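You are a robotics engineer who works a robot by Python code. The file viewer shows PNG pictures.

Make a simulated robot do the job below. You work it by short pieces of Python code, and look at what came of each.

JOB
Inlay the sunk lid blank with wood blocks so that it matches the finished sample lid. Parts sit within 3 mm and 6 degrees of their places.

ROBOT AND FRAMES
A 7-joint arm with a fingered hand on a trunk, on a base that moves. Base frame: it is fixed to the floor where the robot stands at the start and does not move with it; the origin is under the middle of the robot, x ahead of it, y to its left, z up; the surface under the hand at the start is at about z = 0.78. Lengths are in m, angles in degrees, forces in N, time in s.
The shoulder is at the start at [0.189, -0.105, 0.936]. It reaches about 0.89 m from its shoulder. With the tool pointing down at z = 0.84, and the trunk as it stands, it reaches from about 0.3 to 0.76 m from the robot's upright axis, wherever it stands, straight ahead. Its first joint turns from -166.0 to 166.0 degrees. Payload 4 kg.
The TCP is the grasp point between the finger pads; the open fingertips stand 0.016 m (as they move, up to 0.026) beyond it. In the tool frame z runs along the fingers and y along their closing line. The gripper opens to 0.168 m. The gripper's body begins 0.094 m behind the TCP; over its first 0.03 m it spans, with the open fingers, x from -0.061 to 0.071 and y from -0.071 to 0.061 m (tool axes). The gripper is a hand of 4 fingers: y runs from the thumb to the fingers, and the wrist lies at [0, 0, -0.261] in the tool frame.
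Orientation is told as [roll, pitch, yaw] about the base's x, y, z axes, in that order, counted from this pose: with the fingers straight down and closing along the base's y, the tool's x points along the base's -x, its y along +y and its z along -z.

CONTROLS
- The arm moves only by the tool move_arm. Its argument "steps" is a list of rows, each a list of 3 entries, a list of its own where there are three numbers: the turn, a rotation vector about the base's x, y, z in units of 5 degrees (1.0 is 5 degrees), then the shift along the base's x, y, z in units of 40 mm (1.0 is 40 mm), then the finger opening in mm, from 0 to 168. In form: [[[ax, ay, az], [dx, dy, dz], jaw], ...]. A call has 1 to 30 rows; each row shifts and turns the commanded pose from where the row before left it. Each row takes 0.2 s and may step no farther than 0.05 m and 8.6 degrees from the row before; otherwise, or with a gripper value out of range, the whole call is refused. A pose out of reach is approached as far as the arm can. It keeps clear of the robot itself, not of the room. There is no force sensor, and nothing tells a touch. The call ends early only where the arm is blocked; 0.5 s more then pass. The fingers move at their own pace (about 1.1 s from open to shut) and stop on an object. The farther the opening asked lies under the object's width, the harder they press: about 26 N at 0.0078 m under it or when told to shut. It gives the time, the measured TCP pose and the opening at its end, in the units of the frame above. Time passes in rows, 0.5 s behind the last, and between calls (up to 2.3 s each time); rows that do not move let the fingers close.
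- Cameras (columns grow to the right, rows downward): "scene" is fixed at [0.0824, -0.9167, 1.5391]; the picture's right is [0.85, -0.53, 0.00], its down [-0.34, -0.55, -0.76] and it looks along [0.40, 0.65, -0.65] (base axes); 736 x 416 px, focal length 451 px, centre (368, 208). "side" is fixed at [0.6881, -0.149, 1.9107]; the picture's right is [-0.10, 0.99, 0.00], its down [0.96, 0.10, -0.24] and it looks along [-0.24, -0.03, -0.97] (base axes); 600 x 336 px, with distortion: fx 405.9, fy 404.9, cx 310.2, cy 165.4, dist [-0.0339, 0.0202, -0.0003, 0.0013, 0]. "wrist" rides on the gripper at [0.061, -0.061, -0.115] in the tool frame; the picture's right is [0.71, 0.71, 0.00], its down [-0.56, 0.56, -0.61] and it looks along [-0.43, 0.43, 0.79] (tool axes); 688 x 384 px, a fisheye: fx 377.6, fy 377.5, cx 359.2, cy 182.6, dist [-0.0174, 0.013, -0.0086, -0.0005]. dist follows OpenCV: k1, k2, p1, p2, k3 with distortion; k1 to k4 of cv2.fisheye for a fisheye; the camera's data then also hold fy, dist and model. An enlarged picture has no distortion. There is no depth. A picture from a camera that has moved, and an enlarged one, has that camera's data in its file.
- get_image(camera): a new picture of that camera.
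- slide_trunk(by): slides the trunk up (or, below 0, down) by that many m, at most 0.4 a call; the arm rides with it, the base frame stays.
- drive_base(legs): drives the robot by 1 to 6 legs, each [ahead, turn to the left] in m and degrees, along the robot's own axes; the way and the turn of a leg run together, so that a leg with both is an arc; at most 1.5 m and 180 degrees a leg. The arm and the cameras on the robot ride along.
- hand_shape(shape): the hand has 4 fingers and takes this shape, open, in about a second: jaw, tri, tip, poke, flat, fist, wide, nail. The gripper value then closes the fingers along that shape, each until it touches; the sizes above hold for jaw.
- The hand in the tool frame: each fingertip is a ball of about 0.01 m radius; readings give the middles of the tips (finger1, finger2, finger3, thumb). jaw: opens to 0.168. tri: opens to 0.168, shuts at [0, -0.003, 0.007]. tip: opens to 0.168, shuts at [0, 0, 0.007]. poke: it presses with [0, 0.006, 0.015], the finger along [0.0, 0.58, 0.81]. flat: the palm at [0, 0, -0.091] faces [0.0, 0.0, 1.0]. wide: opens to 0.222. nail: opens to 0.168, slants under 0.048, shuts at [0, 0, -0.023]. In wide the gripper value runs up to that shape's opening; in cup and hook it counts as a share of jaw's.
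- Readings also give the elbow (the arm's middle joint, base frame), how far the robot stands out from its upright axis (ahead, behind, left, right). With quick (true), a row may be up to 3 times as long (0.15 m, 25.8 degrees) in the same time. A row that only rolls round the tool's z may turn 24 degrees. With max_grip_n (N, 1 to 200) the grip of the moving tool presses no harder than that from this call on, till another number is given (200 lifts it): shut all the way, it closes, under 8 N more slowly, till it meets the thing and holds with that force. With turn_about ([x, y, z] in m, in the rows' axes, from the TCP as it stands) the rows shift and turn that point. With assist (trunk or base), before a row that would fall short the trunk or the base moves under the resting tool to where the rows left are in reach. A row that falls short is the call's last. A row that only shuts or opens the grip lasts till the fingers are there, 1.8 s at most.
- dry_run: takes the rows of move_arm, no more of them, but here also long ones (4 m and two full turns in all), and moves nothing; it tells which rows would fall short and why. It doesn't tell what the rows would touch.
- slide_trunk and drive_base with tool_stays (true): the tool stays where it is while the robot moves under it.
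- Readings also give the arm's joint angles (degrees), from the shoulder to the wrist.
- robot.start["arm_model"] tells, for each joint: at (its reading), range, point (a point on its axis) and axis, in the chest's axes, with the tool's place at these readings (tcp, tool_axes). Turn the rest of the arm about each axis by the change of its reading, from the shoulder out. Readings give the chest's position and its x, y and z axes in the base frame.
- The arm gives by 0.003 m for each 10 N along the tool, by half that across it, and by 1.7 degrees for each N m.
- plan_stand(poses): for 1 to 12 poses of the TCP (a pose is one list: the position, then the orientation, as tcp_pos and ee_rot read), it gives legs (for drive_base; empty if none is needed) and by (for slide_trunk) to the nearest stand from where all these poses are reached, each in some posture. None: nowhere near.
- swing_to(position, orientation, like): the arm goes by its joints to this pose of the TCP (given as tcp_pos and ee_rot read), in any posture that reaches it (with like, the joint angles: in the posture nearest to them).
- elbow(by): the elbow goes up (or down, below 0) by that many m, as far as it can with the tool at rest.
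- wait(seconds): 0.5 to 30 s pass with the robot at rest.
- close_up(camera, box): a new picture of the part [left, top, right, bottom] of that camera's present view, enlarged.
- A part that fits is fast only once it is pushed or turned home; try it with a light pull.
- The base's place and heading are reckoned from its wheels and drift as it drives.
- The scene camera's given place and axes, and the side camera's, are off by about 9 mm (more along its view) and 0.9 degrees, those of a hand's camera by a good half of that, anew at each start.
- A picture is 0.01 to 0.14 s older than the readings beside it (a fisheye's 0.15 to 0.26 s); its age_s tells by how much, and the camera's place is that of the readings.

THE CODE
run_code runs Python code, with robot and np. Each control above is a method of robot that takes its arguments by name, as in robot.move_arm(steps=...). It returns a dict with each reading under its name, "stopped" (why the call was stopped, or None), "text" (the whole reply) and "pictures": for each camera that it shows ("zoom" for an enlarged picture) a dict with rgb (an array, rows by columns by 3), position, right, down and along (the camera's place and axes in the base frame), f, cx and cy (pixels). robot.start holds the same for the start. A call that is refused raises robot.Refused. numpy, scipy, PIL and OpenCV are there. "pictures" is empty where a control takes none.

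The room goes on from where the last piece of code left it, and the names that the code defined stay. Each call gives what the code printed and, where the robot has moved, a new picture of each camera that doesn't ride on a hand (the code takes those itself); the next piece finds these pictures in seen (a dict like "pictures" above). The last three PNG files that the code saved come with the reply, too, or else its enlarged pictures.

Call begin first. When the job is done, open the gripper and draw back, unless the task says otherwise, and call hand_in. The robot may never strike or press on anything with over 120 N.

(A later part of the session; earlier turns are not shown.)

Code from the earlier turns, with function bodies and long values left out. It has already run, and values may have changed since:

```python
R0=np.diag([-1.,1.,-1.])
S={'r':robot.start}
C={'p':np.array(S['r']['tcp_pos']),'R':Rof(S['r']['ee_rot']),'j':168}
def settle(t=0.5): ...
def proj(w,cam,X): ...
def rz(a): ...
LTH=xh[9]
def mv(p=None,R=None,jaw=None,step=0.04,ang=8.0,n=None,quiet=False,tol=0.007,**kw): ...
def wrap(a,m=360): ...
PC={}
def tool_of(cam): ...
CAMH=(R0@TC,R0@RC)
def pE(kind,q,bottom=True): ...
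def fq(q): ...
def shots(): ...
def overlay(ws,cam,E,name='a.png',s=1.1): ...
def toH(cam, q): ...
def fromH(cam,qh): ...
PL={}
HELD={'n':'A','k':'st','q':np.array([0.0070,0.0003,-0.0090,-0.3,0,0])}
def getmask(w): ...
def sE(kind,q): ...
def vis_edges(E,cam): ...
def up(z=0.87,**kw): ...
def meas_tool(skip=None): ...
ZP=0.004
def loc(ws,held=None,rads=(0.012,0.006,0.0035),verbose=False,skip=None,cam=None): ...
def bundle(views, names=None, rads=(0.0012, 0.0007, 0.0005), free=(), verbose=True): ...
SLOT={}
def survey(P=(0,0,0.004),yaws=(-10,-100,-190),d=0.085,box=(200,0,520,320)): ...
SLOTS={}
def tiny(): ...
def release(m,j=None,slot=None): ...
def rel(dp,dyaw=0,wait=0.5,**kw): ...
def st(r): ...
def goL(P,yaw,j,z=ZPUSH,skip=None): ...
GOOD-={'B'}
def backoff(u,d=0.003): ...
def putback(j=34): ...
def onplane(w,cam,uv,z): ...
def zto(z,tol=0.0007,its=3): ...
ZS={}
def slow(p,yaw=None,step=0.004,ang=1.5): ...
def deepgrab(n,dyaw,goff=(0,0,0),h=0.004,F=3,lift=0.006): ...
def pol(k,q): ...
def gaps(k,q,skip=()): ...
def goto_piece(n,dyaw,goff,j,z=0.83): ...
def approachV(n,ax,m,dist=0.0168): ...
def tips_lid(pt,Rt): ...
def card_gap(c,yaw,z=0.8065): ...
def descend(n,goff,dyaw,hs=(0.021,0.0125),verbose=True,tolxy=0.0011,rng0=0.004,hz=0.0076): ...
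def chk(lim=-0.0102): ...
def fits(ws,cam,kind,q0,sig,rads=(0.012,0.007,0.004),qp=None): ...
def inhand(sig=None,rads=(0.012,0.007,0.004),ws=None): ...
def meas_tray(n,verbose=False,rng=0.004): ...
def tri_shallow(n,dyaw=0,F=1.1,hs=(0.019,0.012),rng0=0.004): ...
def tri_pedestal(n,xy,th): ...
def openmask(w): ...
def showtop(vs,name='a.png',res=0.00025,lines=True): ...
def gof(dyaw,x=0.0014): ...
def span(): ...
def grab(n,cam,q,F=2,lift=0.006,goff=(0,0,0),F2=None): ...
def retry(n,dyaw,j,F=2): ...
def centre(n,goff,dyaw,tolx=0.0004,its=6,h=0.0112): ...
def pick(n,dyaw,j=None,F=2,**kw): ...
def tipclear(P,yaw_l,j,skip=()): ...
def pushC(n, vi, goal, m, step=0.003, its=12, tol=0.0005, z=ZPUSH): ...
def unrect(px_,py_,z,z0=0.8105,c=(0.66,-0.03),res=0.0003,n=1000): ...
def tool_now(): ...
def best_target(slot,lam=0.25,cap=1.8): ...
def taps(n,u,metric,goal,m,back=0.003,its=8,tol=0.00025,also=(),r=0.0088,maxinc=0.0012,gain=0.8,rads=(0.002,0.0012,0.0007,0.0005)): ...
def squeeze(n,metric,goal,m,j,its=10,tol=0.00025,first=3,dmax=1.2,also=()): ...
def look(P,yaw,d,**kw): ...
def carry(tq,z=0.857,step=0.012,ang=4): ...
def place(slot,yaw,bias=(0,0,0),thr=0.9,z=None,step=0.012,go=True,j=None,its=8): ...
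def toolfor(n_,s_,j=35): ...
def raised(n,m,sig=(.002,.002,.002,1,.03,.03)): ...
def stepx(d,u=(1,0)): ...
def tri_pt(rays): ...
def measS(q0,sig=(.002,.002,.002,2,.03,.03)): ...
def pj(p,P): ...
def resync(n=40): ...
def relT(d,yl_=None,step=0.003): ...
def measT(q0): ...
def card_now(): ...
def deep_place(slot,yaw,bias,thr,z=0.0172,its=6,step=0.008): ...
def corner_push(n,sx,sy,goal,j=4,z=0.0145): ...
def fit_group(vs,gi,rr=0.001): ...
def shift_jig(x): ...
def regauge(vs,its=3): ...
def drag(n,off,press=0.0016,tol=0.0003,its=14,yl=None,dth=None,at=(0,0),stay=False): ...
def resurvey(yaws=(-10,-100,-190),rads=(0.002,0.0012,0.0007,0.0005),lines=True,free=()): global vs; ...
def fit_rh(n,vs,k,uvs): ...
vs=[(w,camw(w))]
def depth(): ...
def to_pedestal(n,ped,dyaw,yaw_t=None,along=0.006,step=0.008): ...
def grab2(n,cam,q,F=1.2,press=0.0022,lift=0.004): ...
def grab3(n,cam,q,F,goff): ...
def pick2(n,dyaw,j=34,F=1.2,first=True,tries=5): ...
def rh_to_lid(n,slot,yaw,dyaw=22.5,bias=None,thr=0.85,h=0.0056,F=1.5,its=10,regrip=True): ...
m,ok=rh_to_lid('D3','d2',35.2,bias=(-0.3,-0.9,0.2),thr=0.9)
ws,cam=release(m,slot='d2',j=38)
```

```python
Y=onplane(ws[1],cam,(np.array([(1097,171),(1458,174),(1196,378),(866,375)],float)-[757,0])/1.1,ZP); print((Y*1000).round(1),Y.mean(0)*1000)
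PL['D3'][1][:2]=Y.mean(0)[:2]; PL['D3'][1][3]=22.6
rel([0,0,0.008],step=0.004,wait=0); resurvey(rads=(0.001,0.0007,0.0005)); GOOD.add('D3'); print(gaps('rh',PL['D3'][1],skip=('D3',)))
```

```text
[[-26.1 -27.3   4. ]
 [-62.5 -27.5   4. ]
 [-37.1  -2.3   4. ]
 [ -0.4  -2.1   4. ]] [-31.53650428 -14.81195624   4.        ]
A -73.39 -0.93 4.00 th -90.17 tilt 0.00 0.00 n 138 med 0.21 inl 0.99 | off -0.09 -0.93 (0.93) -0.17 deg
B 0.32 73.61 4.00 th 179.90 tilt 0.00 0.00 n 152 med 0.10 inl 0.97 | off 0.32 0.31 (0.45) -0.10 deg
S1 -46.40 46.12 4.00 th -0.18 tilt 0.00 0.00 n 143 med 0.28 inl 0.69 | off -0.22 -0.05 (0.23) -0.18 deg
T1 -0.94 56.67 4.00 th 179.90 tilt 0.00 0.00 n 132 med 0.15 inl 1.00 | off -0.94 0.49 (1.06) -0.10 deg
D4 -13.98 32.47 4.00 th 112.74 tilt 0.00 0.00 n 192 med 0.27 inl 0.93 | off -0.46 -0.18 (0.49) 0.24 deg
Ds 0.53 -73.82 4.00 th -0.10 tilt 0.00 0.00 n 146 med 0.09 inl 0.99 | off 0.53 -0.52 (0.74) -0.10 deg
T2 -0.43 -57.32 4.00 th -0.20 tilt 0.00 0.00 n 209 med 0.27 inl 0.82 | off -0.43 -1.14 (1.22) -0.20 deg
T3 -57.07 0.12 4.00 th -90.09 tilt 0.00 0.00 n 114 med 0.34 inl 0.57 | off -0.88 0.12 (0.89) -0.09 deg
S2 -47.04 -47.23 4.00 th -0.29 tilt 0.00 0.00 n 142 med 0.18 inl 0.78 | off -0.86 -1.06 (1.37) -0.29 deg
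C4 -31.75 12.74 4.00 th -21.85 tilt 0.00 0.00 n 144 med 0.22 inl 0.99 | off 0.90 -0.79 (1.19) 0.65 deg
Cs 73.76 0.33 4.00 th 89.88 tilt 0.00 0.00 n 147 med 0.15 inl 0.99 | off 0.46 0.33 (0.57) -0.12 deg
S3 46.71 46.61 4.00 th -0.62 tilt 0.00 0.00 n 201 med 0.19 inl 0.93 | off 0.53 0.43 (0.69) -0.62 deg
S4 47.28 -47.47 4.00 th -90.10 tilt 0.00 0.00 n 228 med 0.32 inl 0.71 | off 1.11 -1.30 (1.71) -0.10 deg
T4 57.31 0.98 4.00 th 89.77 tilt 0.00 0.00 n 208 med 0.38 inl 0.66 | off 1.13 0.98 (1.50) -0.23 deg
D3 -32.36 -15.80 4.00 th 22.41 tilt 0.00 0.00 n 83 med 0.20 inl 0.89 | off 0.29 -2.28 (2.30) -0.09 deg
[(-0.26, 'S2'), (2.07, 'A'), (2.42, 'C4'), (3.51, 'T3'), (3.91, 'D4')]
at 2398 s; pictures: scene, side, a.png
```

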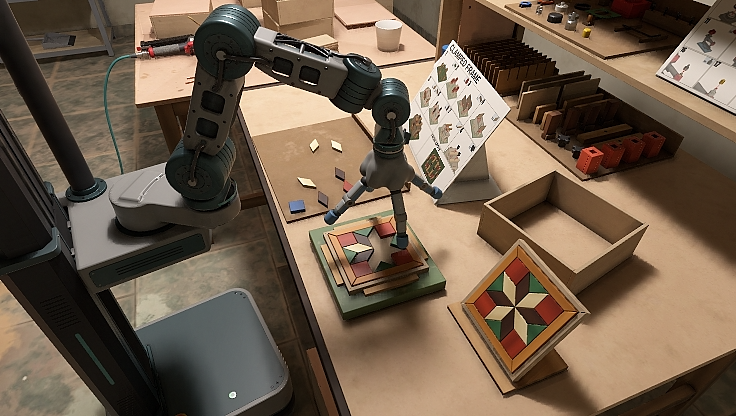

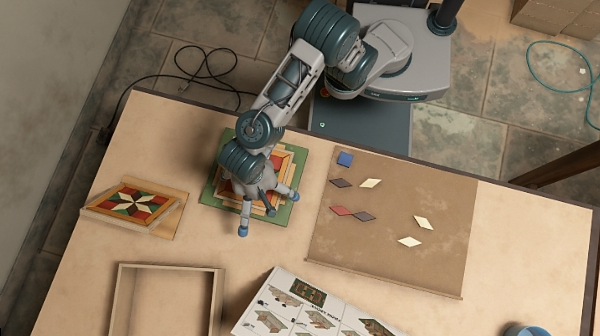

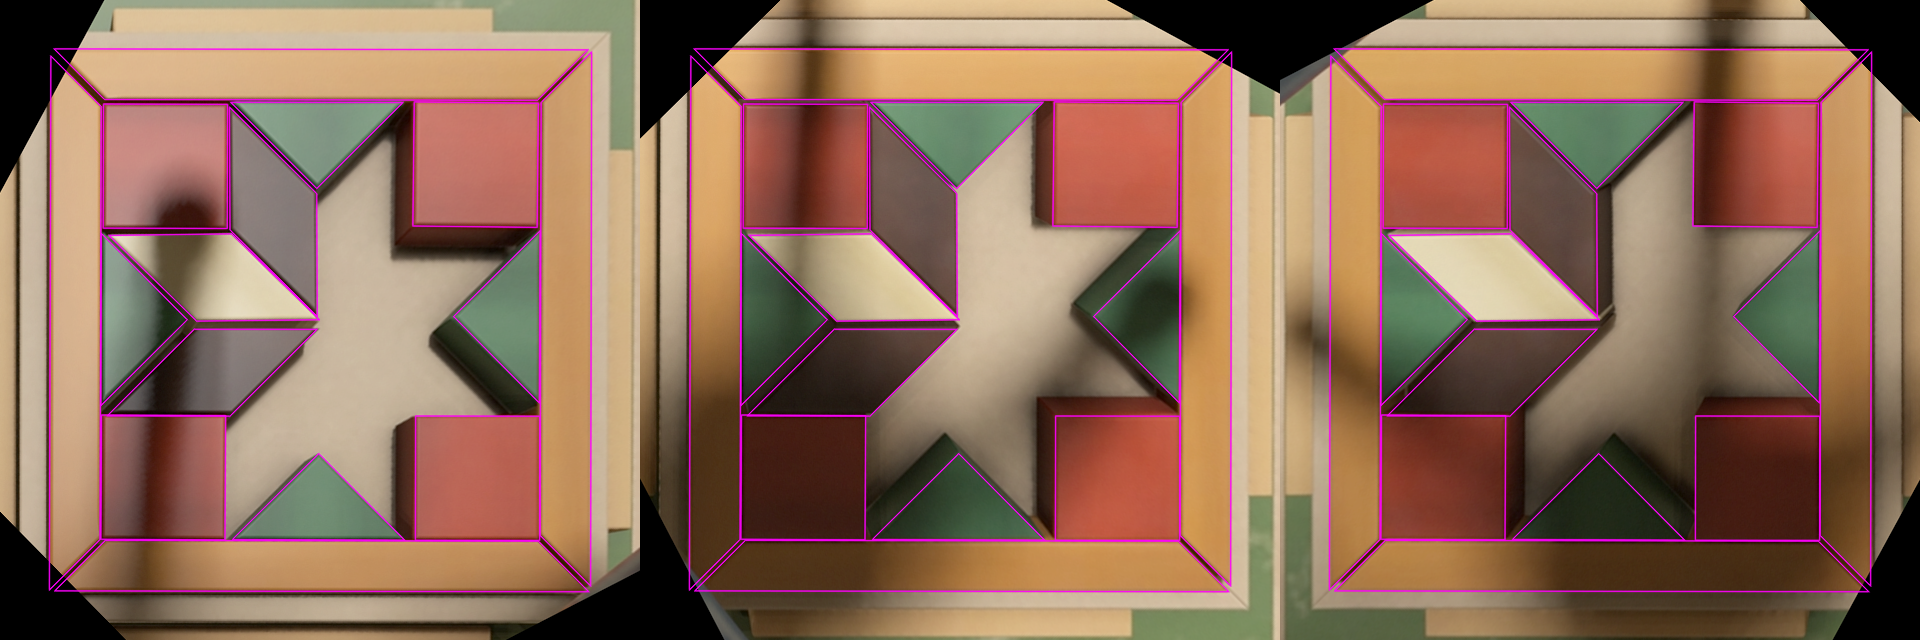

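```python
from scipy.ndimage import map_coordinates, gaussian_filter1d
def top_meas(w,cam,k,q,lo=-0.0032,hi=0.0018,ds=0.00005,nseg=3):
    """outward offsets of the top face's border, per edge segment"""
    P=pol(k,q); out=[]; s=np.arange(lo,hi,ds); im=w.setdefault('flt',np.sqrt(w['rgb'].astype(float)/255)); mk=getmask(w); H,W=mk.shape; c=P.mean(0)
    for i in range(len(P)):
        A,B=P[i],P[(i+1)%len(P)]; L=np.linalg.norm(B-A); d=(B-A)/L; nr=np.array([d[1],-d[0]]); nr*=np.sign(nr@(A-c))
        def marg(Vx,Vp,Vn):
            a=np.arccos(np.clip((Vp-Vx)@(Vn-Vx)/np.linalg.norm(Vp-Vx)/np.linalg.norm(Vn-Vx),-1,1)); return 0.002+(-lo+0.001)/np.tan(a) if a<1.5 else 0.003
        m0=marg(A,P[i-1],B); m1=marg(B,A,P[(i+2)%len(P)]); ns=nseg if L<0.06 else 8
        if L-m0-m1<0.012: ns=1
        e=np.linspace(m0,L-m1,ns+1)
        for j in range(ns):
            t=np.linspace(e[j],e[j+1],12); X=A+t[:,None,None]*d+s[None,:,None]*nr; X=np.concatenate([X,np.full(X.shape[:2]+(1,),ZP)],2)
            U=proj(w,cam,X.reshape(-1,3)); 
            if U.min()<2 or U[:,0].max()>W-3 or U[:,1].max()>H-3 or not mk[np.round(U[:,1]).astype(int),np.round(U[:,0]).astype(int)].all(): continue
            pr=np.stack([map_coordinates(im[...,ch],[U[:,1],U[:,0]],order=1).reshape(len(t),-1).mean(0) for ch in range(3)],1)
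            gr=np.linalg.norm(gaussian_filter1d(pr,2.5,axis=0,order=1),axis=1); mx=gr.max()
            if mx<0.002: continue
            pk=[a for a in range(2,len(s)-2) if gr[a]>=gr[a-1] and gr[a]>gr[a+1] and gr[a]>max(0.3*mx,0.0018)]
            if pk: out.append((A+d*(e[j]+e[j+1])/2,nr,s[pk[0]],i))
    return out
def topfit(vs,names=None,its=2,verbose=True,upd=True):
    res={}
    for n in names or list(PL):
        k,q=PL[n][0],PL[n][1].copy()
        for it in range(its):
            M=[m_ for w,cam,*_ in vs for m_ in top_meas(w,cam,k,q)]
            J=np.array([[nr[0],nr[1],np.cross(np.r_[p-q[:2],0],np.r_[nr,0])[2]/0.02,1] for p,nr,s_,i in M]); y=np.array([m_[2] for m_ in M]); x=np.array([0,0,0,-0.0004])
            for _ in range(15):
                r=y-J@x; wt=1/(1+(r/0.0003)**2); x=np.linalg.solve(J.T@(J*wt[:,None])+np.diag([.02,.02,.02,2]),J.T@(wt*y)+np.array([0,0,0,2*-0.0004]))
            q[:2]+=x[:2]; q[3]+=np.degrees(x[2]/0.02)
        o=(q[:2]-SLOT[n][:2])*1000; a=wrap(q[3]-SLOT[n][2],{'sq':90,'rh':180}.get(k,360)); res[n]=q
        if verbose: print('%-3s off %5.2f %5.2f (%.2f) %5.2f deg | inset %.2f n %d edges %d med %.2f | vs edge fit %.2f %.2f'%(n,*o,np.linalg.norm(o),a,x[3]*1e3,len(M),len({m_[3] for m_ in M}),np.median(abs(r))*1e3,*((q-PL[n][1])[:2]*1e3)))
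        if upd: PL[n][1]=q
    return res
PL['D3'][1][:2]=[-0.0316,-0.0149]
res=topfit(vs,upd=False); tiny()
```

```text
A   off -0.24 -1.17 (1.20) -0.11 deg | inset -0.21 n 57 edges 4 med 0.31 | vs edge fit -0.14 -0.25
B   off  0.44  0.45 (0.63) -0.11 deg | inset 0.08 n 58 edges 4 med 0.12 | vs edge fit 0.12 0.14
S1  off -0.36  0.06 (0.37) -0.24 deg | inset -0.53 n 36 edges 4 med 0.10 | vs edge fit -0.14 0.11
T1  off -1.02  0.67 (1.22) -0.24 deg | inset -0.31 n 27 edges 3 med 0.23 | vs edge fit -0.08 0.18
D4  off -0.64  0.45 (0.78)  0.18 deg | inset -0.53 n 36 edges 4 med 0.15 | vs edge fit -0.18 0.62
Ds  off  0.05 -0.71 (0.71) -0.06 deg | inset -0.22 n 62 edges 4 med 0.27 | vs edge fit -0.48 -0.19
T2  off -0.40 -1.61 (1.66) -0.08 deg | inset -0.45 n 27 edges 3 med 0.18 | vs edge fit 0.03 -0.46
T3  off -0.67  0.75 (1.01) -0.53 deg | inset -0.37 n 27 edges 3 med 0.31 | vs edge fit 0.21 0.63
S2  off -0.84 -0.86 (1.20)  0.10 deg | inset -0.69 n 36 edges 4 med 0.14 | vs edge fit 0.02 0.19
C4  off  1.05 -0.86 (1.36)  1.27 deg | inset -0.02 n 36 edges 4 med 0.13 | vs edge fit 0.15 -0.07
Cs  off  0.63  0.15 (0.65) -0.18 deg | inset -0.14 n 63 edges 4 med 0.11 | vs edge fit 0.16 -0.18
S3  off  0.86  0.72 (1.12) -0.36 deg | inset -0.43 n 36 edges 4 med 0.18 | vs edge fit 0.32 0.29
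S4  off  0.99 -1.09 (1.47) -0.04 deg | inset -0.49 n 36 edges 4 med 0.19 | vs edge fit -0.12 0.22
T4  off  1.19  1.02 (1.57) -0.24 deg | inset -0.44 n 27 edges 3 med 0.17 | vs edge fit 0.06 0.04
D3  off  1.20 -1.47 (1.90)  0.27 deg | inset -0.59 n 36 edges 4 med 0.25 | vs edge fit 0.16 -0.10
at 2398 s; pictures: a.png
```

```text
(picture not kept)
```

```python
PL['D3'][1]=res['D3']; PL['D4'][1][1]+=0.0003; PL['T3'][1][1]+=0.0003
def face_push(n,edge_n,off,along=0.0045,tol=0.00035,its=12,j=0,z=0.0152,maxtravel=None):
    """push rhombus n on its face whose outward normal is edge_n (lid frame), until it reaches nominal+off"""
    k,q=PL[n]; P=pol(k,q); en=np.array(edge_n,float); en/=np.linalg.norm(en); best=None
    for i in range(len(P)):
        A,B=P[i],P[(i+1)%len(P)]; d=(B-A)/np.linalg.norm(B-A); nr=np.array([d[1],-d[0]]); nr*=np.sign(nr@(A-q[:2]))
        if best is None or nr@en>best[0]: best=(nr@en,A,B,d,nr)
    _,A,B,d,nr=best; foot_=A+d*((q[:2]-A)@d); dm=np.sign(((A+B)/2-foot_)@d)*d
    yl=np.degrees(np.arctan2(nr[1],nr[0])); c=[yl+360*i for i in(-1,0,1) if -262<yl+360*i<52]; sg=1
    if not c: c=[yl+180+360*i for i in(-2,-1,0) if -262<yl+180+360*i<52]; sg=-1
    yl=c[0]; P0=foot_+dm*along+nr*(0.0085+0.0022+sg*0.0014); goal=SLOT[n][:2]+np.array(off)/1000
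    print('yaw',round(yl,1),tipclear(P0,yl,max(j,-3)))
    mv(n=1,quiet=True,max_grip_n=3); m=goL(P0,LTH+yl,j,z=z,skip=n); ws,cam,pt,Rt=m; GOOD.discard(n); p_start=pt.copy()
    topfit([(w,cam) for w in ws],[n]); need=(PL[n][1][:2]-goal)@nr; moved=False; q_start=PL[n][1].copy()
    for i in range(its):
        e=goal-PL[n][1][:2]; rem=-e@nr
        if rem<tol or -(pt-p_start)[:2]@nr>need+0.0045: break
        lat=np.clip(e@d,-0.6*rem,0.6*rem)/rem if moved else 0; stp=0.0015 if i==0 else np.clip(0.6*rem,0.0004,0.0008); p0=pt.copy()
        rel(rz(LTH)@np.r_[(-nr+lat*d)*stp,0.5*(z-pt[2])],step=0.001); ws,cam,pt,Rt=meas_tool()
        if moved: PL[n][1][:2]+=0.7*max(-(pt-p0)[:2]@nr,0)*-nr
        print((pt*1000).round(1),end=' '); topfit([(w,cam) for w in ws],[n],its=3); moved=moved or (q_start-PL[n][1])[:2]@nr>0.0004
    overlay(ws,cam,pE(k,PL[n][1],False)); backoff(-nr,d=0.002); GOOD.add(n); print(gaps(k,PL[n][1],skip=(n,)))
face_push('D3',(1,-1),(-0.7,-0.4),along=0.006)
```

```text
yaw -44.7 [(10.7, 'D3'), (10.7, 'D3'), (11.4, 'S2'), (16.0, 'T2')]
at [ -9.02 -28.14  16.19] {'n': 650, 'med': 0.37, 'inl': 0.74, 'dx': array([-1.45, -0.1 ,  1.89,  0.24,  2.67,  1.69])}
D3  off  1.62 -1.62 (2.29) -0.89 deg | inset -0.62 n 10 edges 3 med 0.09 | vs edge fit 0.42 -0.15
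[ -9.8 -25.8  16.2] D3  off  1.63 -0.74 (1.79) -1.11 deg | inset -0.56 n 9 edges 3 med 0.11 | vs edge fit 0.00 0.88
[-10.4 -26.4  14.4] D3  off  1.41 -1.42 (2.00) -0.94 deg | inset -0.55 n 9 edges 3 med 0.09 | vs edge fit -0.18 -0.72
[-10.9 -25.1  15.3] D3  off  1.08 -0.71 (1.29) -0.81 deg | inset -0.51 n 9 edges 3 med 0.14 | vs edge fit 0.29 0.09
[-12.3 -25.6  15.4] D3  off  0.96 -0.26 (0.99) -1.48 deg | inset -0.41 n 10 edges 3 med 0.13 | vs edge fit 0.19 0.13
[-13.4 -24.2  15.4] D3  off  0.00  1.97 (1.97)  0.24 deg | inset -0.35 n 10 edges 3 med 0.03 | vs edge fit -0.07 1.35
[(-1.8, 'C4'), (0.15, 'D4'), (0.5, 'T3'), (1.85, 'A'), (3.8, 'S2')]
at 2418 s; pictures: scene, side, a.png
```

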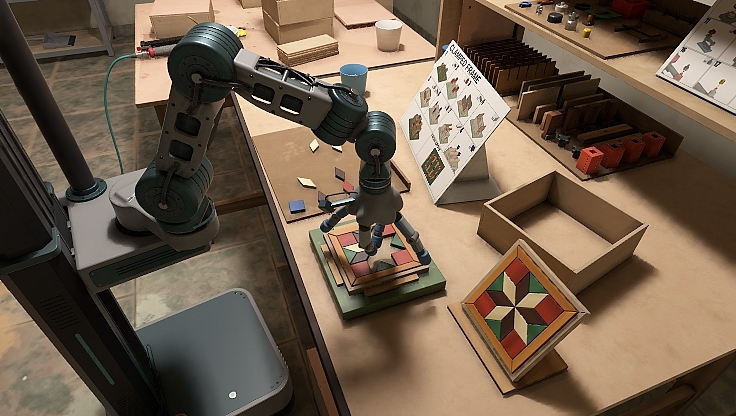

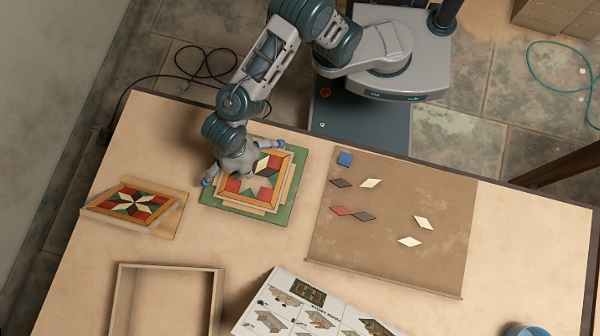

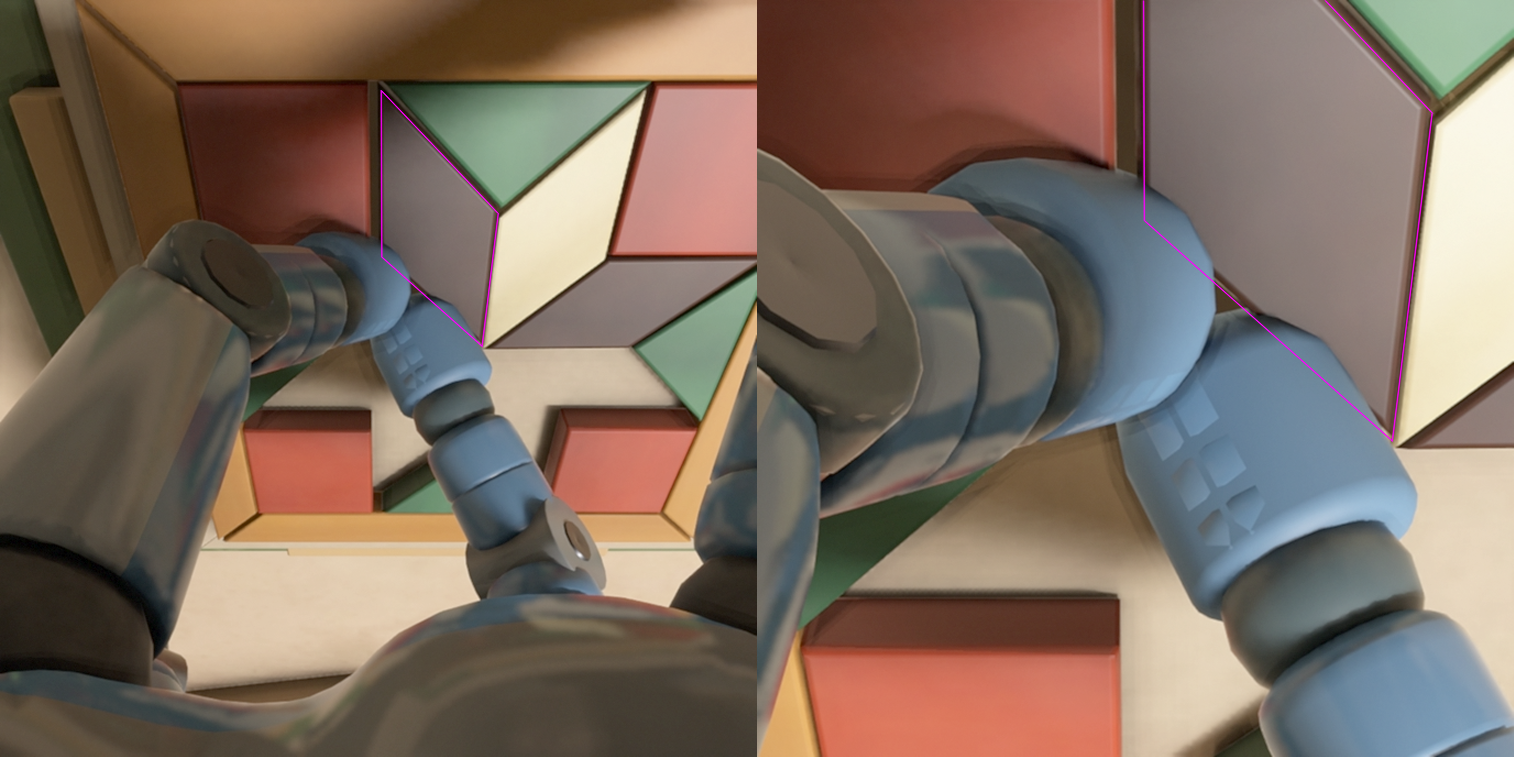

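```python
def resurvey(yaws=(-10,-100,-190),lines=True,show=True):
    global vs
    up(); mv(jaw=120,n=1,quiet=True,max_grip_n=10)
    vs=survey(yaws=yaws); topfit(vs,its=3,verbose=False)
    keep={n:PL[n][1].copy() for n in PL}; bundle(vs,rads=(0.0007,0.0005),verbose=False); eb={n:PL[n][1].copy() for n in PL}
    for n in PL: PL[n][1]=keep[n]
    topfit(vs,its=2,verbose=False)
    for n in PL:
        k,q=PL[n]; per={'sq':90,'rh':180}.get(k,360); o=(q[:2]-SLOT[n][:2])*1000; o2=(eb[n][:2]-SLOT[n][:2])*1000
        print('%-3s top %5.2f %5.2f (%.2f) %5.2f | edge %5.2f %5.2f (%.2f) %5.2f'%(n,*o,np.linalg.norm(o),wrap(q[3]-SLOT[n][2],per),*o2,np.linalg.norm(o2),wrap(eb[n][3]-SLOT[n][2],per)))
        PL[n][1]=(q+eb[n])/2
    if show: showtop(vs,res=0.0003,lines=lines)
PL['C4'][1][:2]+=[-0.0005,0.0012]; PL['D3'][1][1]-=0.0005
resurvey()
```

```text
A   top -0.21 -1.27 (1.28) -0.13 | edge -0.07 -0.89 (0.90) -0.18
B   top  0.41  0.48 (0.62) -0.13 | edge  0.34  0.32 (0.47) -0.12
S1  top -0.35  0.07 (0.35) -0.28 | edge -0.24 -0.03 (0.24) -0.15
T1  top -1.26  0.77 (1.48) -0.36 | edge -0.96  0.50 (1.08) -0.09
D4  top -0.64  0.40 (0.75)  0.06 | edge -0.45 -0.15 (0.48)  0.21
Ds  top  0.12 -0.70 (0.71) -0.02 | edge  0.56 -0.49 (0.74) -0.10
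T2  top -0.18 -1.50 (1.51)  0.02 | edge -0.36 -1.12 (1.17) -0.18
T3  top -0.63  0.89 (1.09) -0.34 | edge -0.84  0.65 (1.06)  0.14
S2  top -0.91 -0.84 (1.24)  0.25 | edge -0.93 -1.07 (1.42) -0.12
C4  top  0.87 -0.35 (0.93)  0.84 | edge  0.70 -0.20 (0.73)  0.37
Cs  top  0.63 -0.04 (0.63) -0.13 | edge  0.45  0.19 (0.49) -0.12
S3  top  0.86  0.73 (1.13) -0.42 | edge  0.52  0.44 (0.68) -0.64
S4  top  1.01 -1.27 (1.62) -0.12 | edge  1.08 -1.28 (1.68) -0.12
T4  top  1.15  0.78 (1.39) -0.25 | edge  1.01  0.94 (1.38) -0.25
D3  top -0.96  0.59 (1.12)  0.68 | edge -1.06  0.60 (1.22)  0.83
at 2427 s; pictures: scene, side, a.png
```

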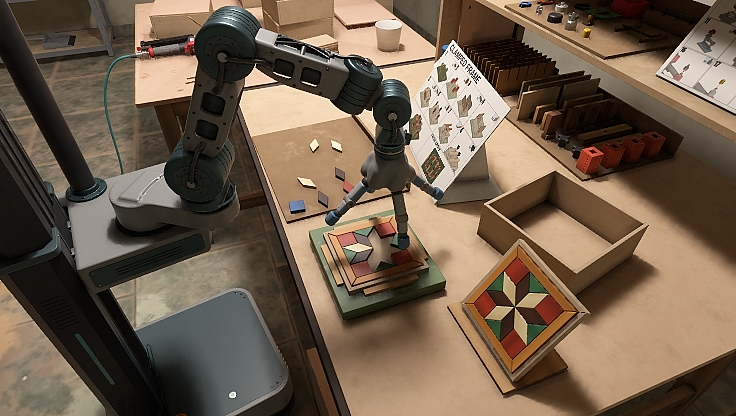

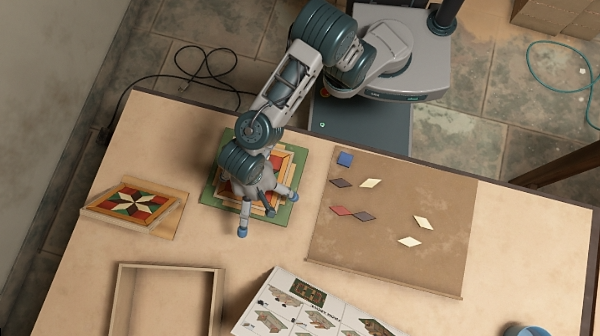

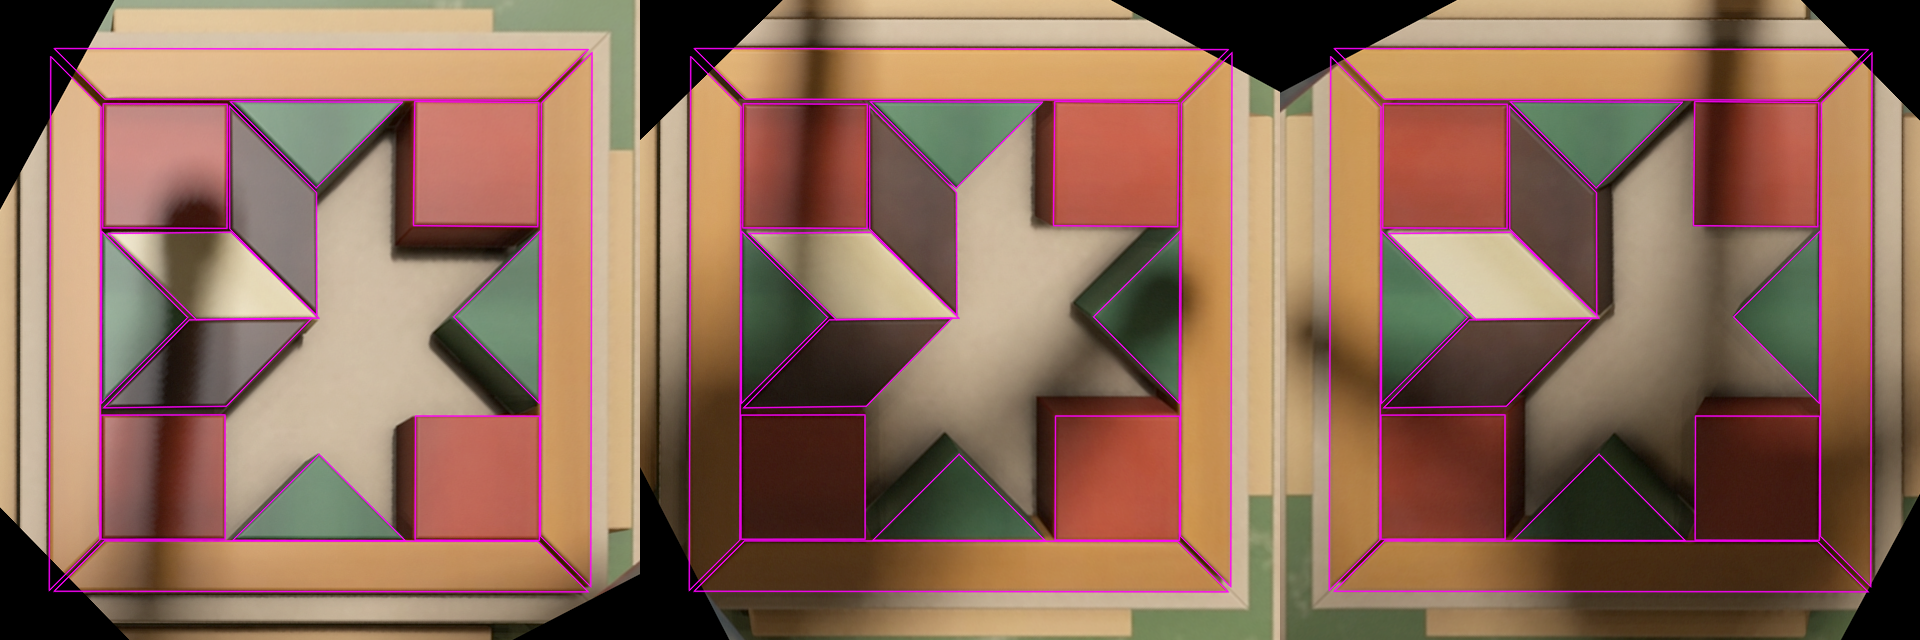

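```python
def meas_held(verbose=True):
    k=HELD['k']; ws=shots(); qp=HELD['q'].copy(); ref=HELD.setdefault('ref',HELD['q'].copy()); qp[2]=ref[2]; qp[4:]=ref[4:]
    qh,info=fits(ws,CAMH,k,HELD['q'],(.001,.001,.00004,2,.001,.001),rads=(0.008,0.005,0.004),qp=qp)
    if info['inl']<0.5 or info['n']<12:
        overlay(ws,CAMH,vis_edges(sE(k,qh),CAMH)); print(fq(qh),info,st(S['r'])); raise RuntimeError('hold doubtful')
    HELD['q']=qh; cam=loc(ws,held=(k,qh)); q=fromH(cam,qh)
    if verbose: print(' lid',fq(q),'| hand %.2f %.2f %.2f %.1f'%(qh[0]*1e3,qh[1]*1e3,qh[2]*1e3,qh[3]),info['n'],info['inl'],info['med'])
    return ws,cam,q
PC['C2'][1][2]-=180; mv(jaw=34,n=1,quiet=True)
pick2('C2',22.5); to_pedestal('C2','C3',22.5,yaw_t=-90)
```

```text
clear [(15.7, 'C3'), (112.7, 'D2'), (134.7, 'C1')] yaw -99.3
resync [ 2.8 -2.4 -3.1] [-0.2   0.03 -0.79]
 tool in piece [ 0.23  0.1  10.19] -0.38 z 0.8082 168 0.86
 tool in piece [0.12 0.06 9.35] -0.37 z 0.8074 169 0.85
 tool in piece [ 0.05 -0.51  9.34] -0.39 z 0.8074 179 0.84
 tool in piece [ 0.03 -0.53  9.34] -0.4 z 0.8073 178 0.83
 shut t 2445.7 w 24.5 f2 21.9 6.9 th -19.8 5.9 f1 119.4 -9.5 f3 -122.0 -11.0 z 0.8063 -1.74 0.27 -7.55 th -21.68 tilt -0.22 1.63 0.8
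   t 2448.8 w 24.1 f2 21.9 6.9 th -19.8 5.9 f1 119.4 -9.5 f3 -122.0 -11.0 z 0.8065 -1.80 -0.33 -7.10 th -20.84 tilt 0.07 3.01 128 0.87
   t 2450.2 w 24.1 f2 21.9 6.9 th -19.8 5.9 f1 119.4 -9.5 f3 -122.0 -11.0 z 0.8104 -1.67 -0.05 -7.70 th -21.62 tilt 0.62 1.71 128 0.98
   t 2451.2 w 24.1 f2 21.9 6.9 th -19.8 5.9 f1 119.4 -9.5 f3 -122.0 -11.0 z 0.8104 -1.73 0.12 -7.96 th -22.06 tilt 0.65 0.83 128 0.99
creeps; put back
held 536.41 145.63 802.20 th -121.09 tilt 0.18 -0.58
down 535.49 143.74 799.52 th -121.15 tilt 0.23 -0.47 t 2452.4 w 24.1 f2 21.9 6.9 th -19.8 5.9 f1 119.4 -9.5 f3 -122.0 -11.0 z 0.8073
 tool in piece [-0.11 -0.93 10.83] -0.27 z 0.8088 167 0.85
 tool in piece [-0.5   0.37  9.04] -0.32 z 0.8070 162 0.86
 shut t 2460.8 w 23.6 f2 22.3 7.6 th -21.1 6.3 f1 120.9 -10.3 f3 -122.3 -10.6 z 0.8068 -2.03 -0.45 -7.64 th -21.52 tilt -0.46 1.85 0.86
   t 2463.9 w 23.6 f2 21.0 6.5 th -21.1 6.3 f1 120.9 -10.3 f3 -122.3 -10.6 z 0.8089 -1.84 -0.55 -8.25 th -22.19 tilt 0.66 0.93 131 0.99
   t 2465.5 w 23.6 f2 21.0 6.5 th -21.1 6.3 f1 120.9 -10.3 f3 -122.3 -10.6 z 0.8130 -1.92 -0.49 -8.35 th -22.40 tilt 0.80 0.40 131 1.0
   t 2466.5 w 23.6 f2 21.0 6.5 th -21.1 6.3 f1 120.9 -10.3 f3 -122.3 -10.6 z 0.8130 -1.94 -0.43 -8.44 th -22.57 tilt 0.78 0.07 131 1.0
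creeps; put back
held 535.48 144.98 804.90 th -121.44 tilt -0.34 -0.81
down 535.02 142.89 799.72 th -120.34 tilt 1.67 0.00 t 2468.1 w 23.7 f2 21.0 6.5 th -21.1 6.3 f1 120.9 -10.3 f3 -122.3 -10.6 z 0.8076
 tool in piece [-0.21 -0.13  8.58] 0.09 z 0.8066 175 0.82
 shut t 2476.5 w 21.1 f2 21.1 6.7 th -20.8 6.5 f1 121.5 -10.1 f3 -121.3 -9.7 z 0.8062 -1.27 -0.18 -8.62 th -21.84 tilt -0.63 1.42 0.85
   t 2479.6 w 21.1 f2 21.1 6.7 th -20.8 6.5 f1 121.5 -10.1 f3 -121.3 -9.7 z 0.8101 -1.23 -0.10 -8.90 th -22.19 tilt -0.75 0.85 131 0.99
   t 2481.0 w 21.1 f2 21.1 6.7 th -20.8 6.5 f1 121.5 -10.1 f3 -121.3 -9.7 z 0.8145 -1.27 -0.04 -8.96 th -22.31 tilt -0.80 0.60 132 0.98
   t 2482.0 w 21.1 f2 21.1 6.7 th -20.8 6.5 f1 121.5 -10.1 f3 -121.3 -9.7 z 0.8145 -1.27 0.00 -9.03 th -22.40 tilt -0.84 0.43 132 0.98
creeps; put back
held 536.17 142.53 805.17 th -121.26 tilt 0.36 0.85
down 534.67 142.91 799.43 th -120.40 tilt 1.99 0.40 t 2483.6 w 21.2 f2 21.1 6.7 th -20.8 6.5 f1 121.5 -10.1 f3 -121.3 -9.7 z 0.8072
 tool in piece [0.12 0.04 9.18] 0.3 z 0.8072 170 0.86
 tool in piece [0.04 0.   9.18] 0.27 z 0.8072 170 0.86
 tool in piece [ 0.01 -0.01  9.19] 0.24 z 0.8072 170 0.89
 tool in piece [ 0.39 -0.29  8.47] 0.26 z 0.8065 164 0.88
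 shut t 2492.8 w 22.3 f2 20.9 6.9 th -20.5 7.5 f1 121.3 -10.4 f3 -121.6 -9.9 z 0.8069 -1.87 -0.58 -8.23 th -21.95 tilt 0.08 1.03 0.78
   t 2496.1 w 22.0 f2 20.9 6.9 th -20.5 7.5 f1 121.3 -10.4 f3 -121.6 -9.9 z 0.8082 -1.81 -0.15 -8.63 th -22.33 tilt -0.29 0.38 128 1.0
   t 2497.3 w 22.0 f2 20.9 6.9 th -20.5 7.5 f1 121.3 -10.4 f3 -121.6 -9.9 z 0.8112 -1.90 -0.10 -8.67 th -22.49 tilt -0.39 0.02 128 1.0
   t 2498.3 w 22.0 f2 20.9 6.9 th -20.5 7.5 f1 121.3 -10.4 f3 -121.6 -9.9 z 0.8112 -1.91 -0.07 -8.73 th -22.58 tilt -0.40 -0.16 128 1.0
   t 2502.1 w 22.0 f2 20.9 6.9 th -20.5 7.5 f1 121.3 -10.4 f3 -121.6 -9.9 z 0.8221 -1.84 0.02 -8.92 th -22.61 tilt -0.49 -0.17 123 0.95
  held 589.02 111.60 812.92 th -112.85 tilt -0.38 0.78
down 588.53 111.37 808.62 th -112.98 tilt -0.56 0.12 t 2503.9 w 22.1 f2 20.9 6.9 th -20.5 7.5 f1 121.3 -10.4 f3 -121.6 -9.9 z 0.8163
590.78 110.27 807.31 th -113.03 tilt -0.00 0.00 {'n': 174, 'med': 0.77, 'inl': 0.52, 'mag': 6.4}
at 2506 s; pictures: scene, side, a.png
```

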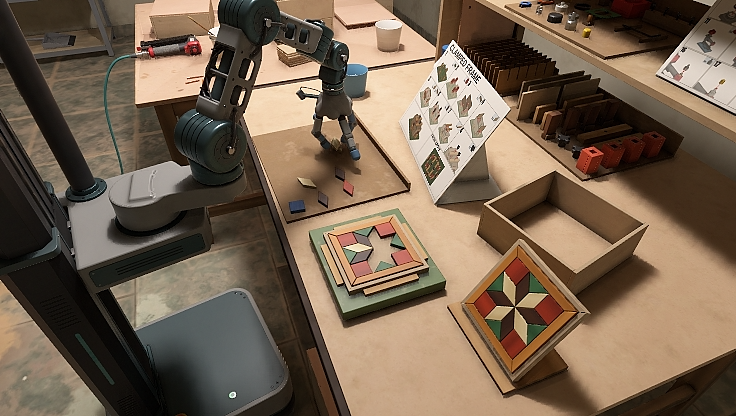

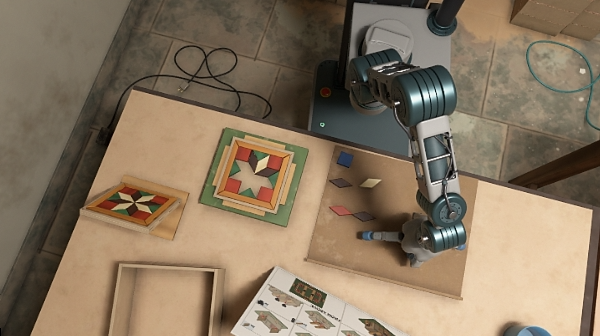

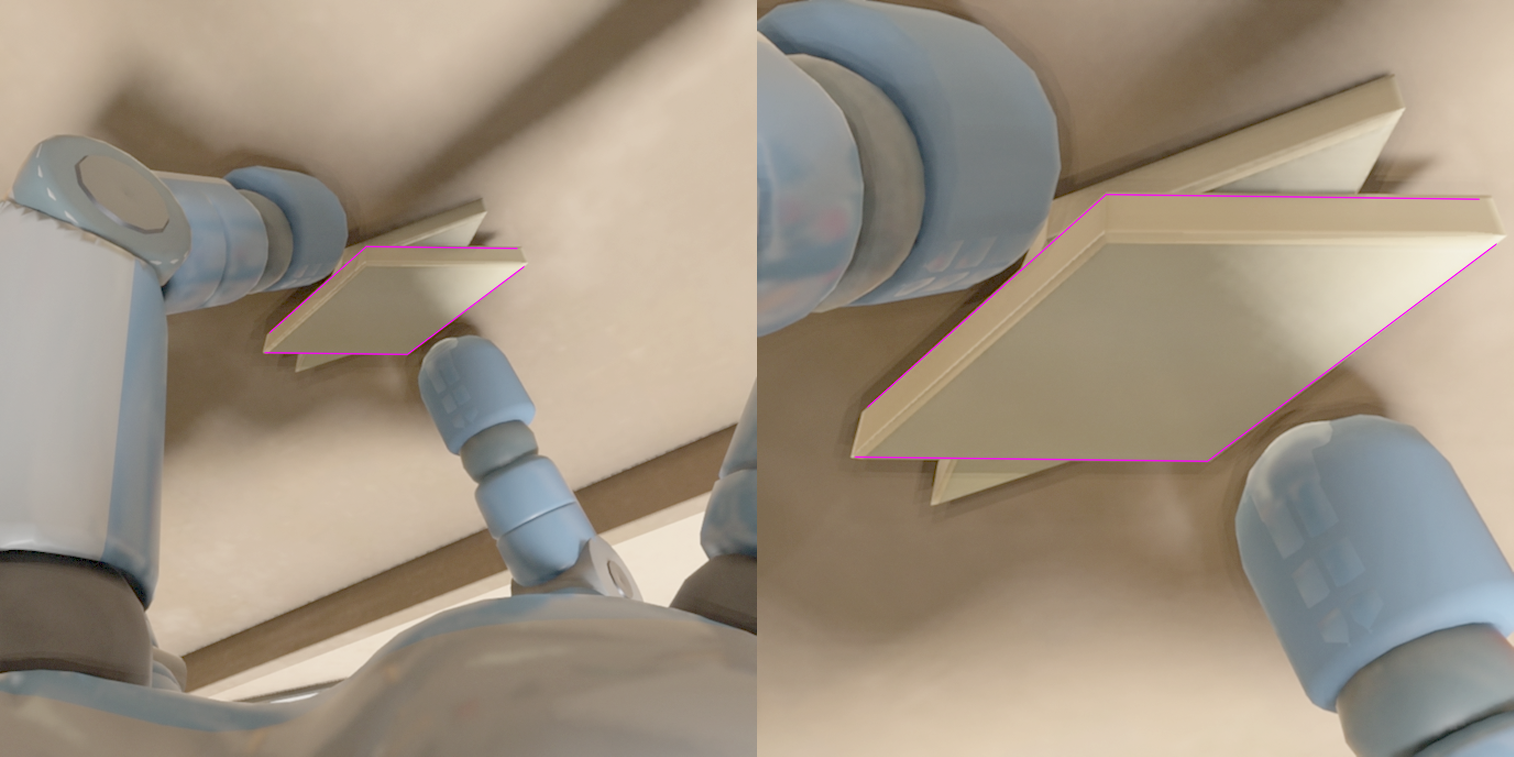

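```python
ZS['C2']=0.8082
def rh_to_lid(n,slot,yaw,dyaw=22.5,bias=None,thr=0.85,h=0.0056,F=1.3,its=10,regrip=True):
    if regrip:
        deepgrab(n,dyaw,goff=gof(dyaw,0.0016),h=h,F=F,lift=0.006)
        slow([C['p'][0],C['p'][1],0.826],step=0.002); slow([0.585,0.03,0.826],step=0.008)
        ws=shots()
        for i in range(4): ws,qh,info=inhand(ws=ws); HELD['q']=qh
        print('ref',fq(qh),info); HELD['ref']=qh.copy()
    b=best_target(slot) if bias is None else bias
    return deep_place(slot,yaw,b,thr,z=0.0243+HELD['ref'][2],its=its)
best_target('c2')
m,ok=rh_to_lid('C2','c2',-99.8,bias=(0.2,0.0,0.3),thr=1.3)
```

```text
c2 ('cream',) bias [-0.03 -0.03 -0.08] [(1.74, 'T2'), (1.8, 'C4'), (1.83, 'S2'), (2.06, 'D3'), (2.18, 'Ds'), (2.19, 'D4')]
 tool in piece [-0.18 -0.38  7.96] -0.19 {'n': 173, 'med': 0.45, 'inl': 0.77, 'mag': 6.6}
 tool in piece [0.68 0.69 5.8 ] -0.13 {'n': 172, 'med': 0.34, 'inl': 0.86, 'mag': 7.6}
 shut t 2509.0 w 22.5 f2 21.4 6.2 th -20.2 6.8 f1 122.6 -11.0 f3 -122.5 -9.7 z 0.8130
    -2.54 -0.09 -4.97 th -22.20 tilt 0.18 0.17 {'n': 123, 'med': 0.13, 'inl': 0.9, 'mag': 5.6}
   t 2510.4 w 22.5 f2 22.3 6.6 th -20.2 6.8 f1 122.6 -11.0 f3 -122.5 -9.7 z 0.8194 -2.51 -0.11 -4.95 th -22.07 tilt 0.17 0.41 128 0.98
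   t 2512.1 w 22.5 f2 22.3 6.6 th -20.2 6.8 f1 122.6 -11.0 f3 -122.5 -9.7 z 0.8253 -2.52 -0.10 -4.97 th -22.07 tilt 0.19 0.38 130 1.0
   t 2515.0 w 22.6 f2 20.5 7.0 th -20.2 6.8 f1 122.6 -11.0 f3 -122.5 -9.7 z 0.8257 -2.58 -0.11 -4.93 th -22.20 tilt 0.33 0.10 126 0.98
ref -2.60 -0.05 -5.02 th -22.35 tilt 0.26 -0.17 {'n': 126, 'med': 0.11, 'inl': 0.98, 'mag': 8.4}
   t 2520.6 w 22.6 f2 20.5 7.0 th -20.2 6.8 f1 122.6 -11.0 f3 -122.5 -9.7 z 0.8559 -2.50 0.20 -5.49 th -22.98 tilt 0.61 -1.29 122 0.9
yaw -99.6 t 2530.0 w 22.6 f2 20.5 7.0 th -20.2 6.8 f1 122.6 -11.0 f3 -122.5 -9.7 z 0.8572
 lid -12.98 -34.03 26.05 th -111.86 tilt -0.27 0.06 | hand -2.55 -0.05 -5.02 -22.3 126 0.98 0.16
 lid -14.03 -31.55 21.18 th -111.87 tilt -0.24 0.08 | hand -2.56 -0.05 -5.01 -22.4 126 1.0 0.19
 lid -12.97 -32.21 19.62 th -112.38 tilt -0.24 0.10 | hand -2.57 -0.05 -5.01 -22.3 126 0.94 0.16
    gaps [(1.3, 'C4'), (1.55, 'T2'), (2.16, 'D4'), (2.17, 'D3'), (2.49, 'S2'), (2.61, 'Ds')]
True {'n': 707, 'med': 0.37, 'inl': 0.74, 'dx': array([-0.6 , -0.14,  1.38,  0.24, -2.33,  0.62])}
at 2534 s; pictures: scene, side, a.png
```

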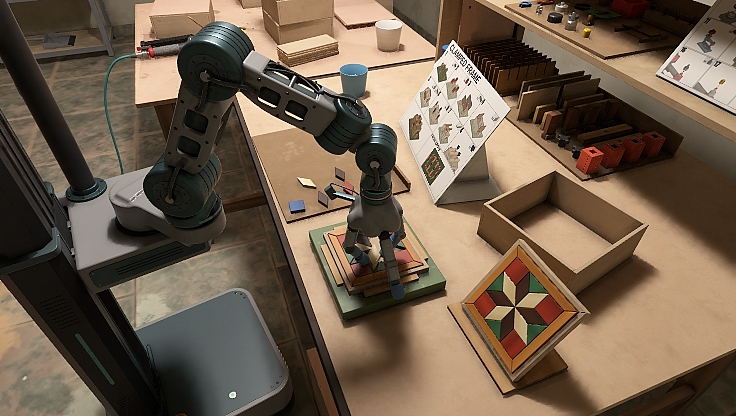

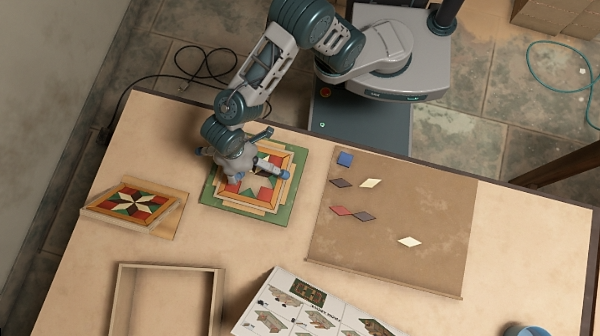

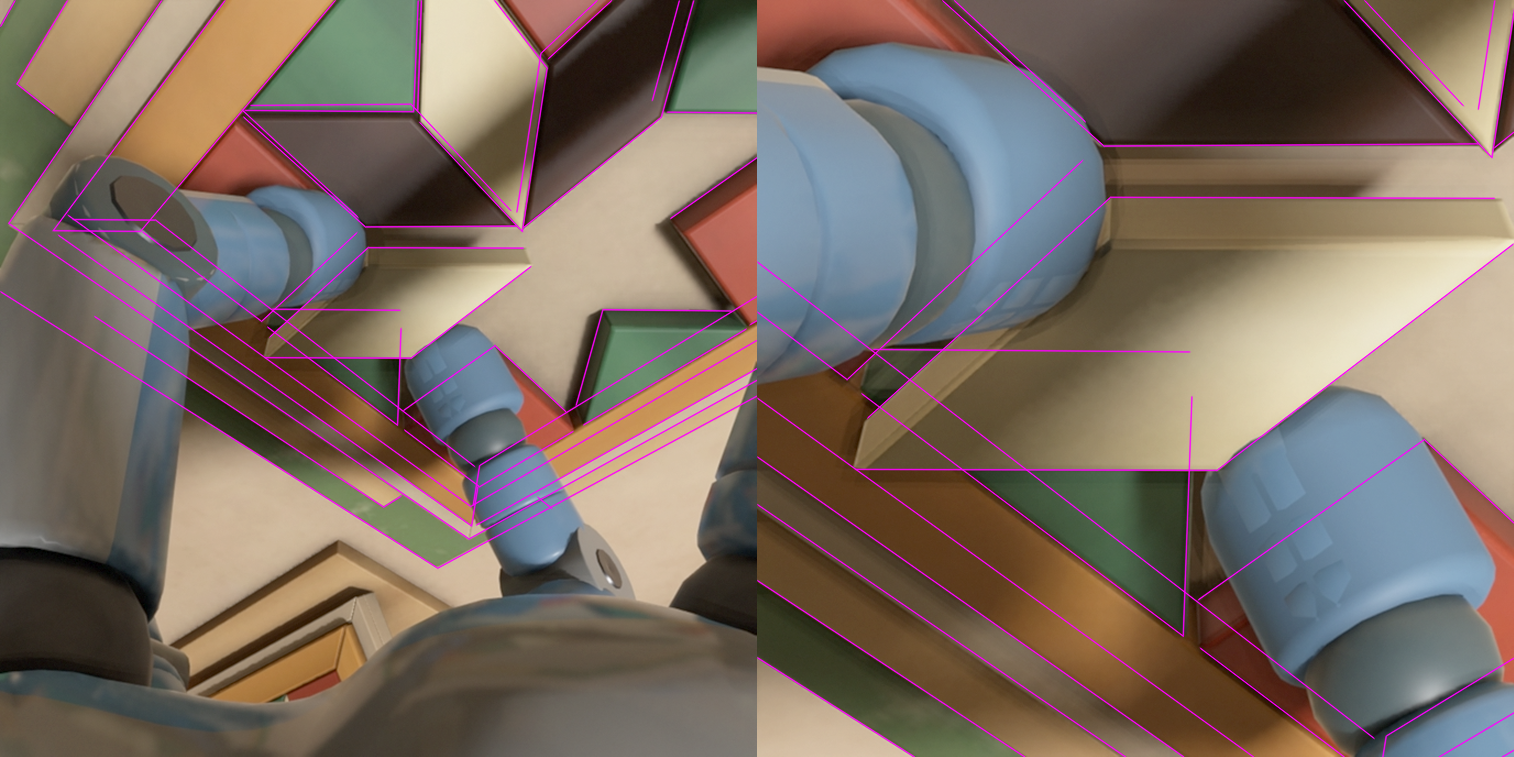

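```python
def release2(m,slot,j=38):
    ws,cam,q=m; n,k=HELD['n'],HELD['k']
    mv(jaw=j,n=1,quiet=True); settle(); ws2=shots()
    q0=q.copy(); q0[2]=ZP; q0[4:]=0; PL[n]=[k,q0]; PC.pop(n,None); ZS.pop(n,None); GOOD.discard(n); SLOT[n]=SLOTS[slot][1]; HELD.clear()
    cam2=loc(ws2,skip=n,cam=cam,rads=(0.006,0.0035)); topfit([(w,cam2) for w in ws2],[n],its=3)
    d=PL[n][1]-q; dh=(tool_of(cam)[1]@R0).T@d[:3]*1000; print(' release shift in hand axes %.2f %.2f, %.2f deg'%(dh[0],dh[1],d[3]),gaps(k,PL[n][1],skip=(n,)))
    overlay(ws2,cam2,pE(k,PL[n][1],False),'b.png'); return ws2,cam2
ws,cam=release2(m,'c2')
```

```text
C2  off  2.39  0.29 (2.41) -3.23 deg | inset -0.26 n 22 edges 4 med 0.05 | vs edge fit 1.83 -0.15
 release shift in hand axes 0.13 1.94, -3.34 deg [(0.12, 'T2'), (2.54, 'S2'), (3.27, 'Ds'), (3.3, 'D3')]
at 2535 s; pictures: scene, side, b.png
```

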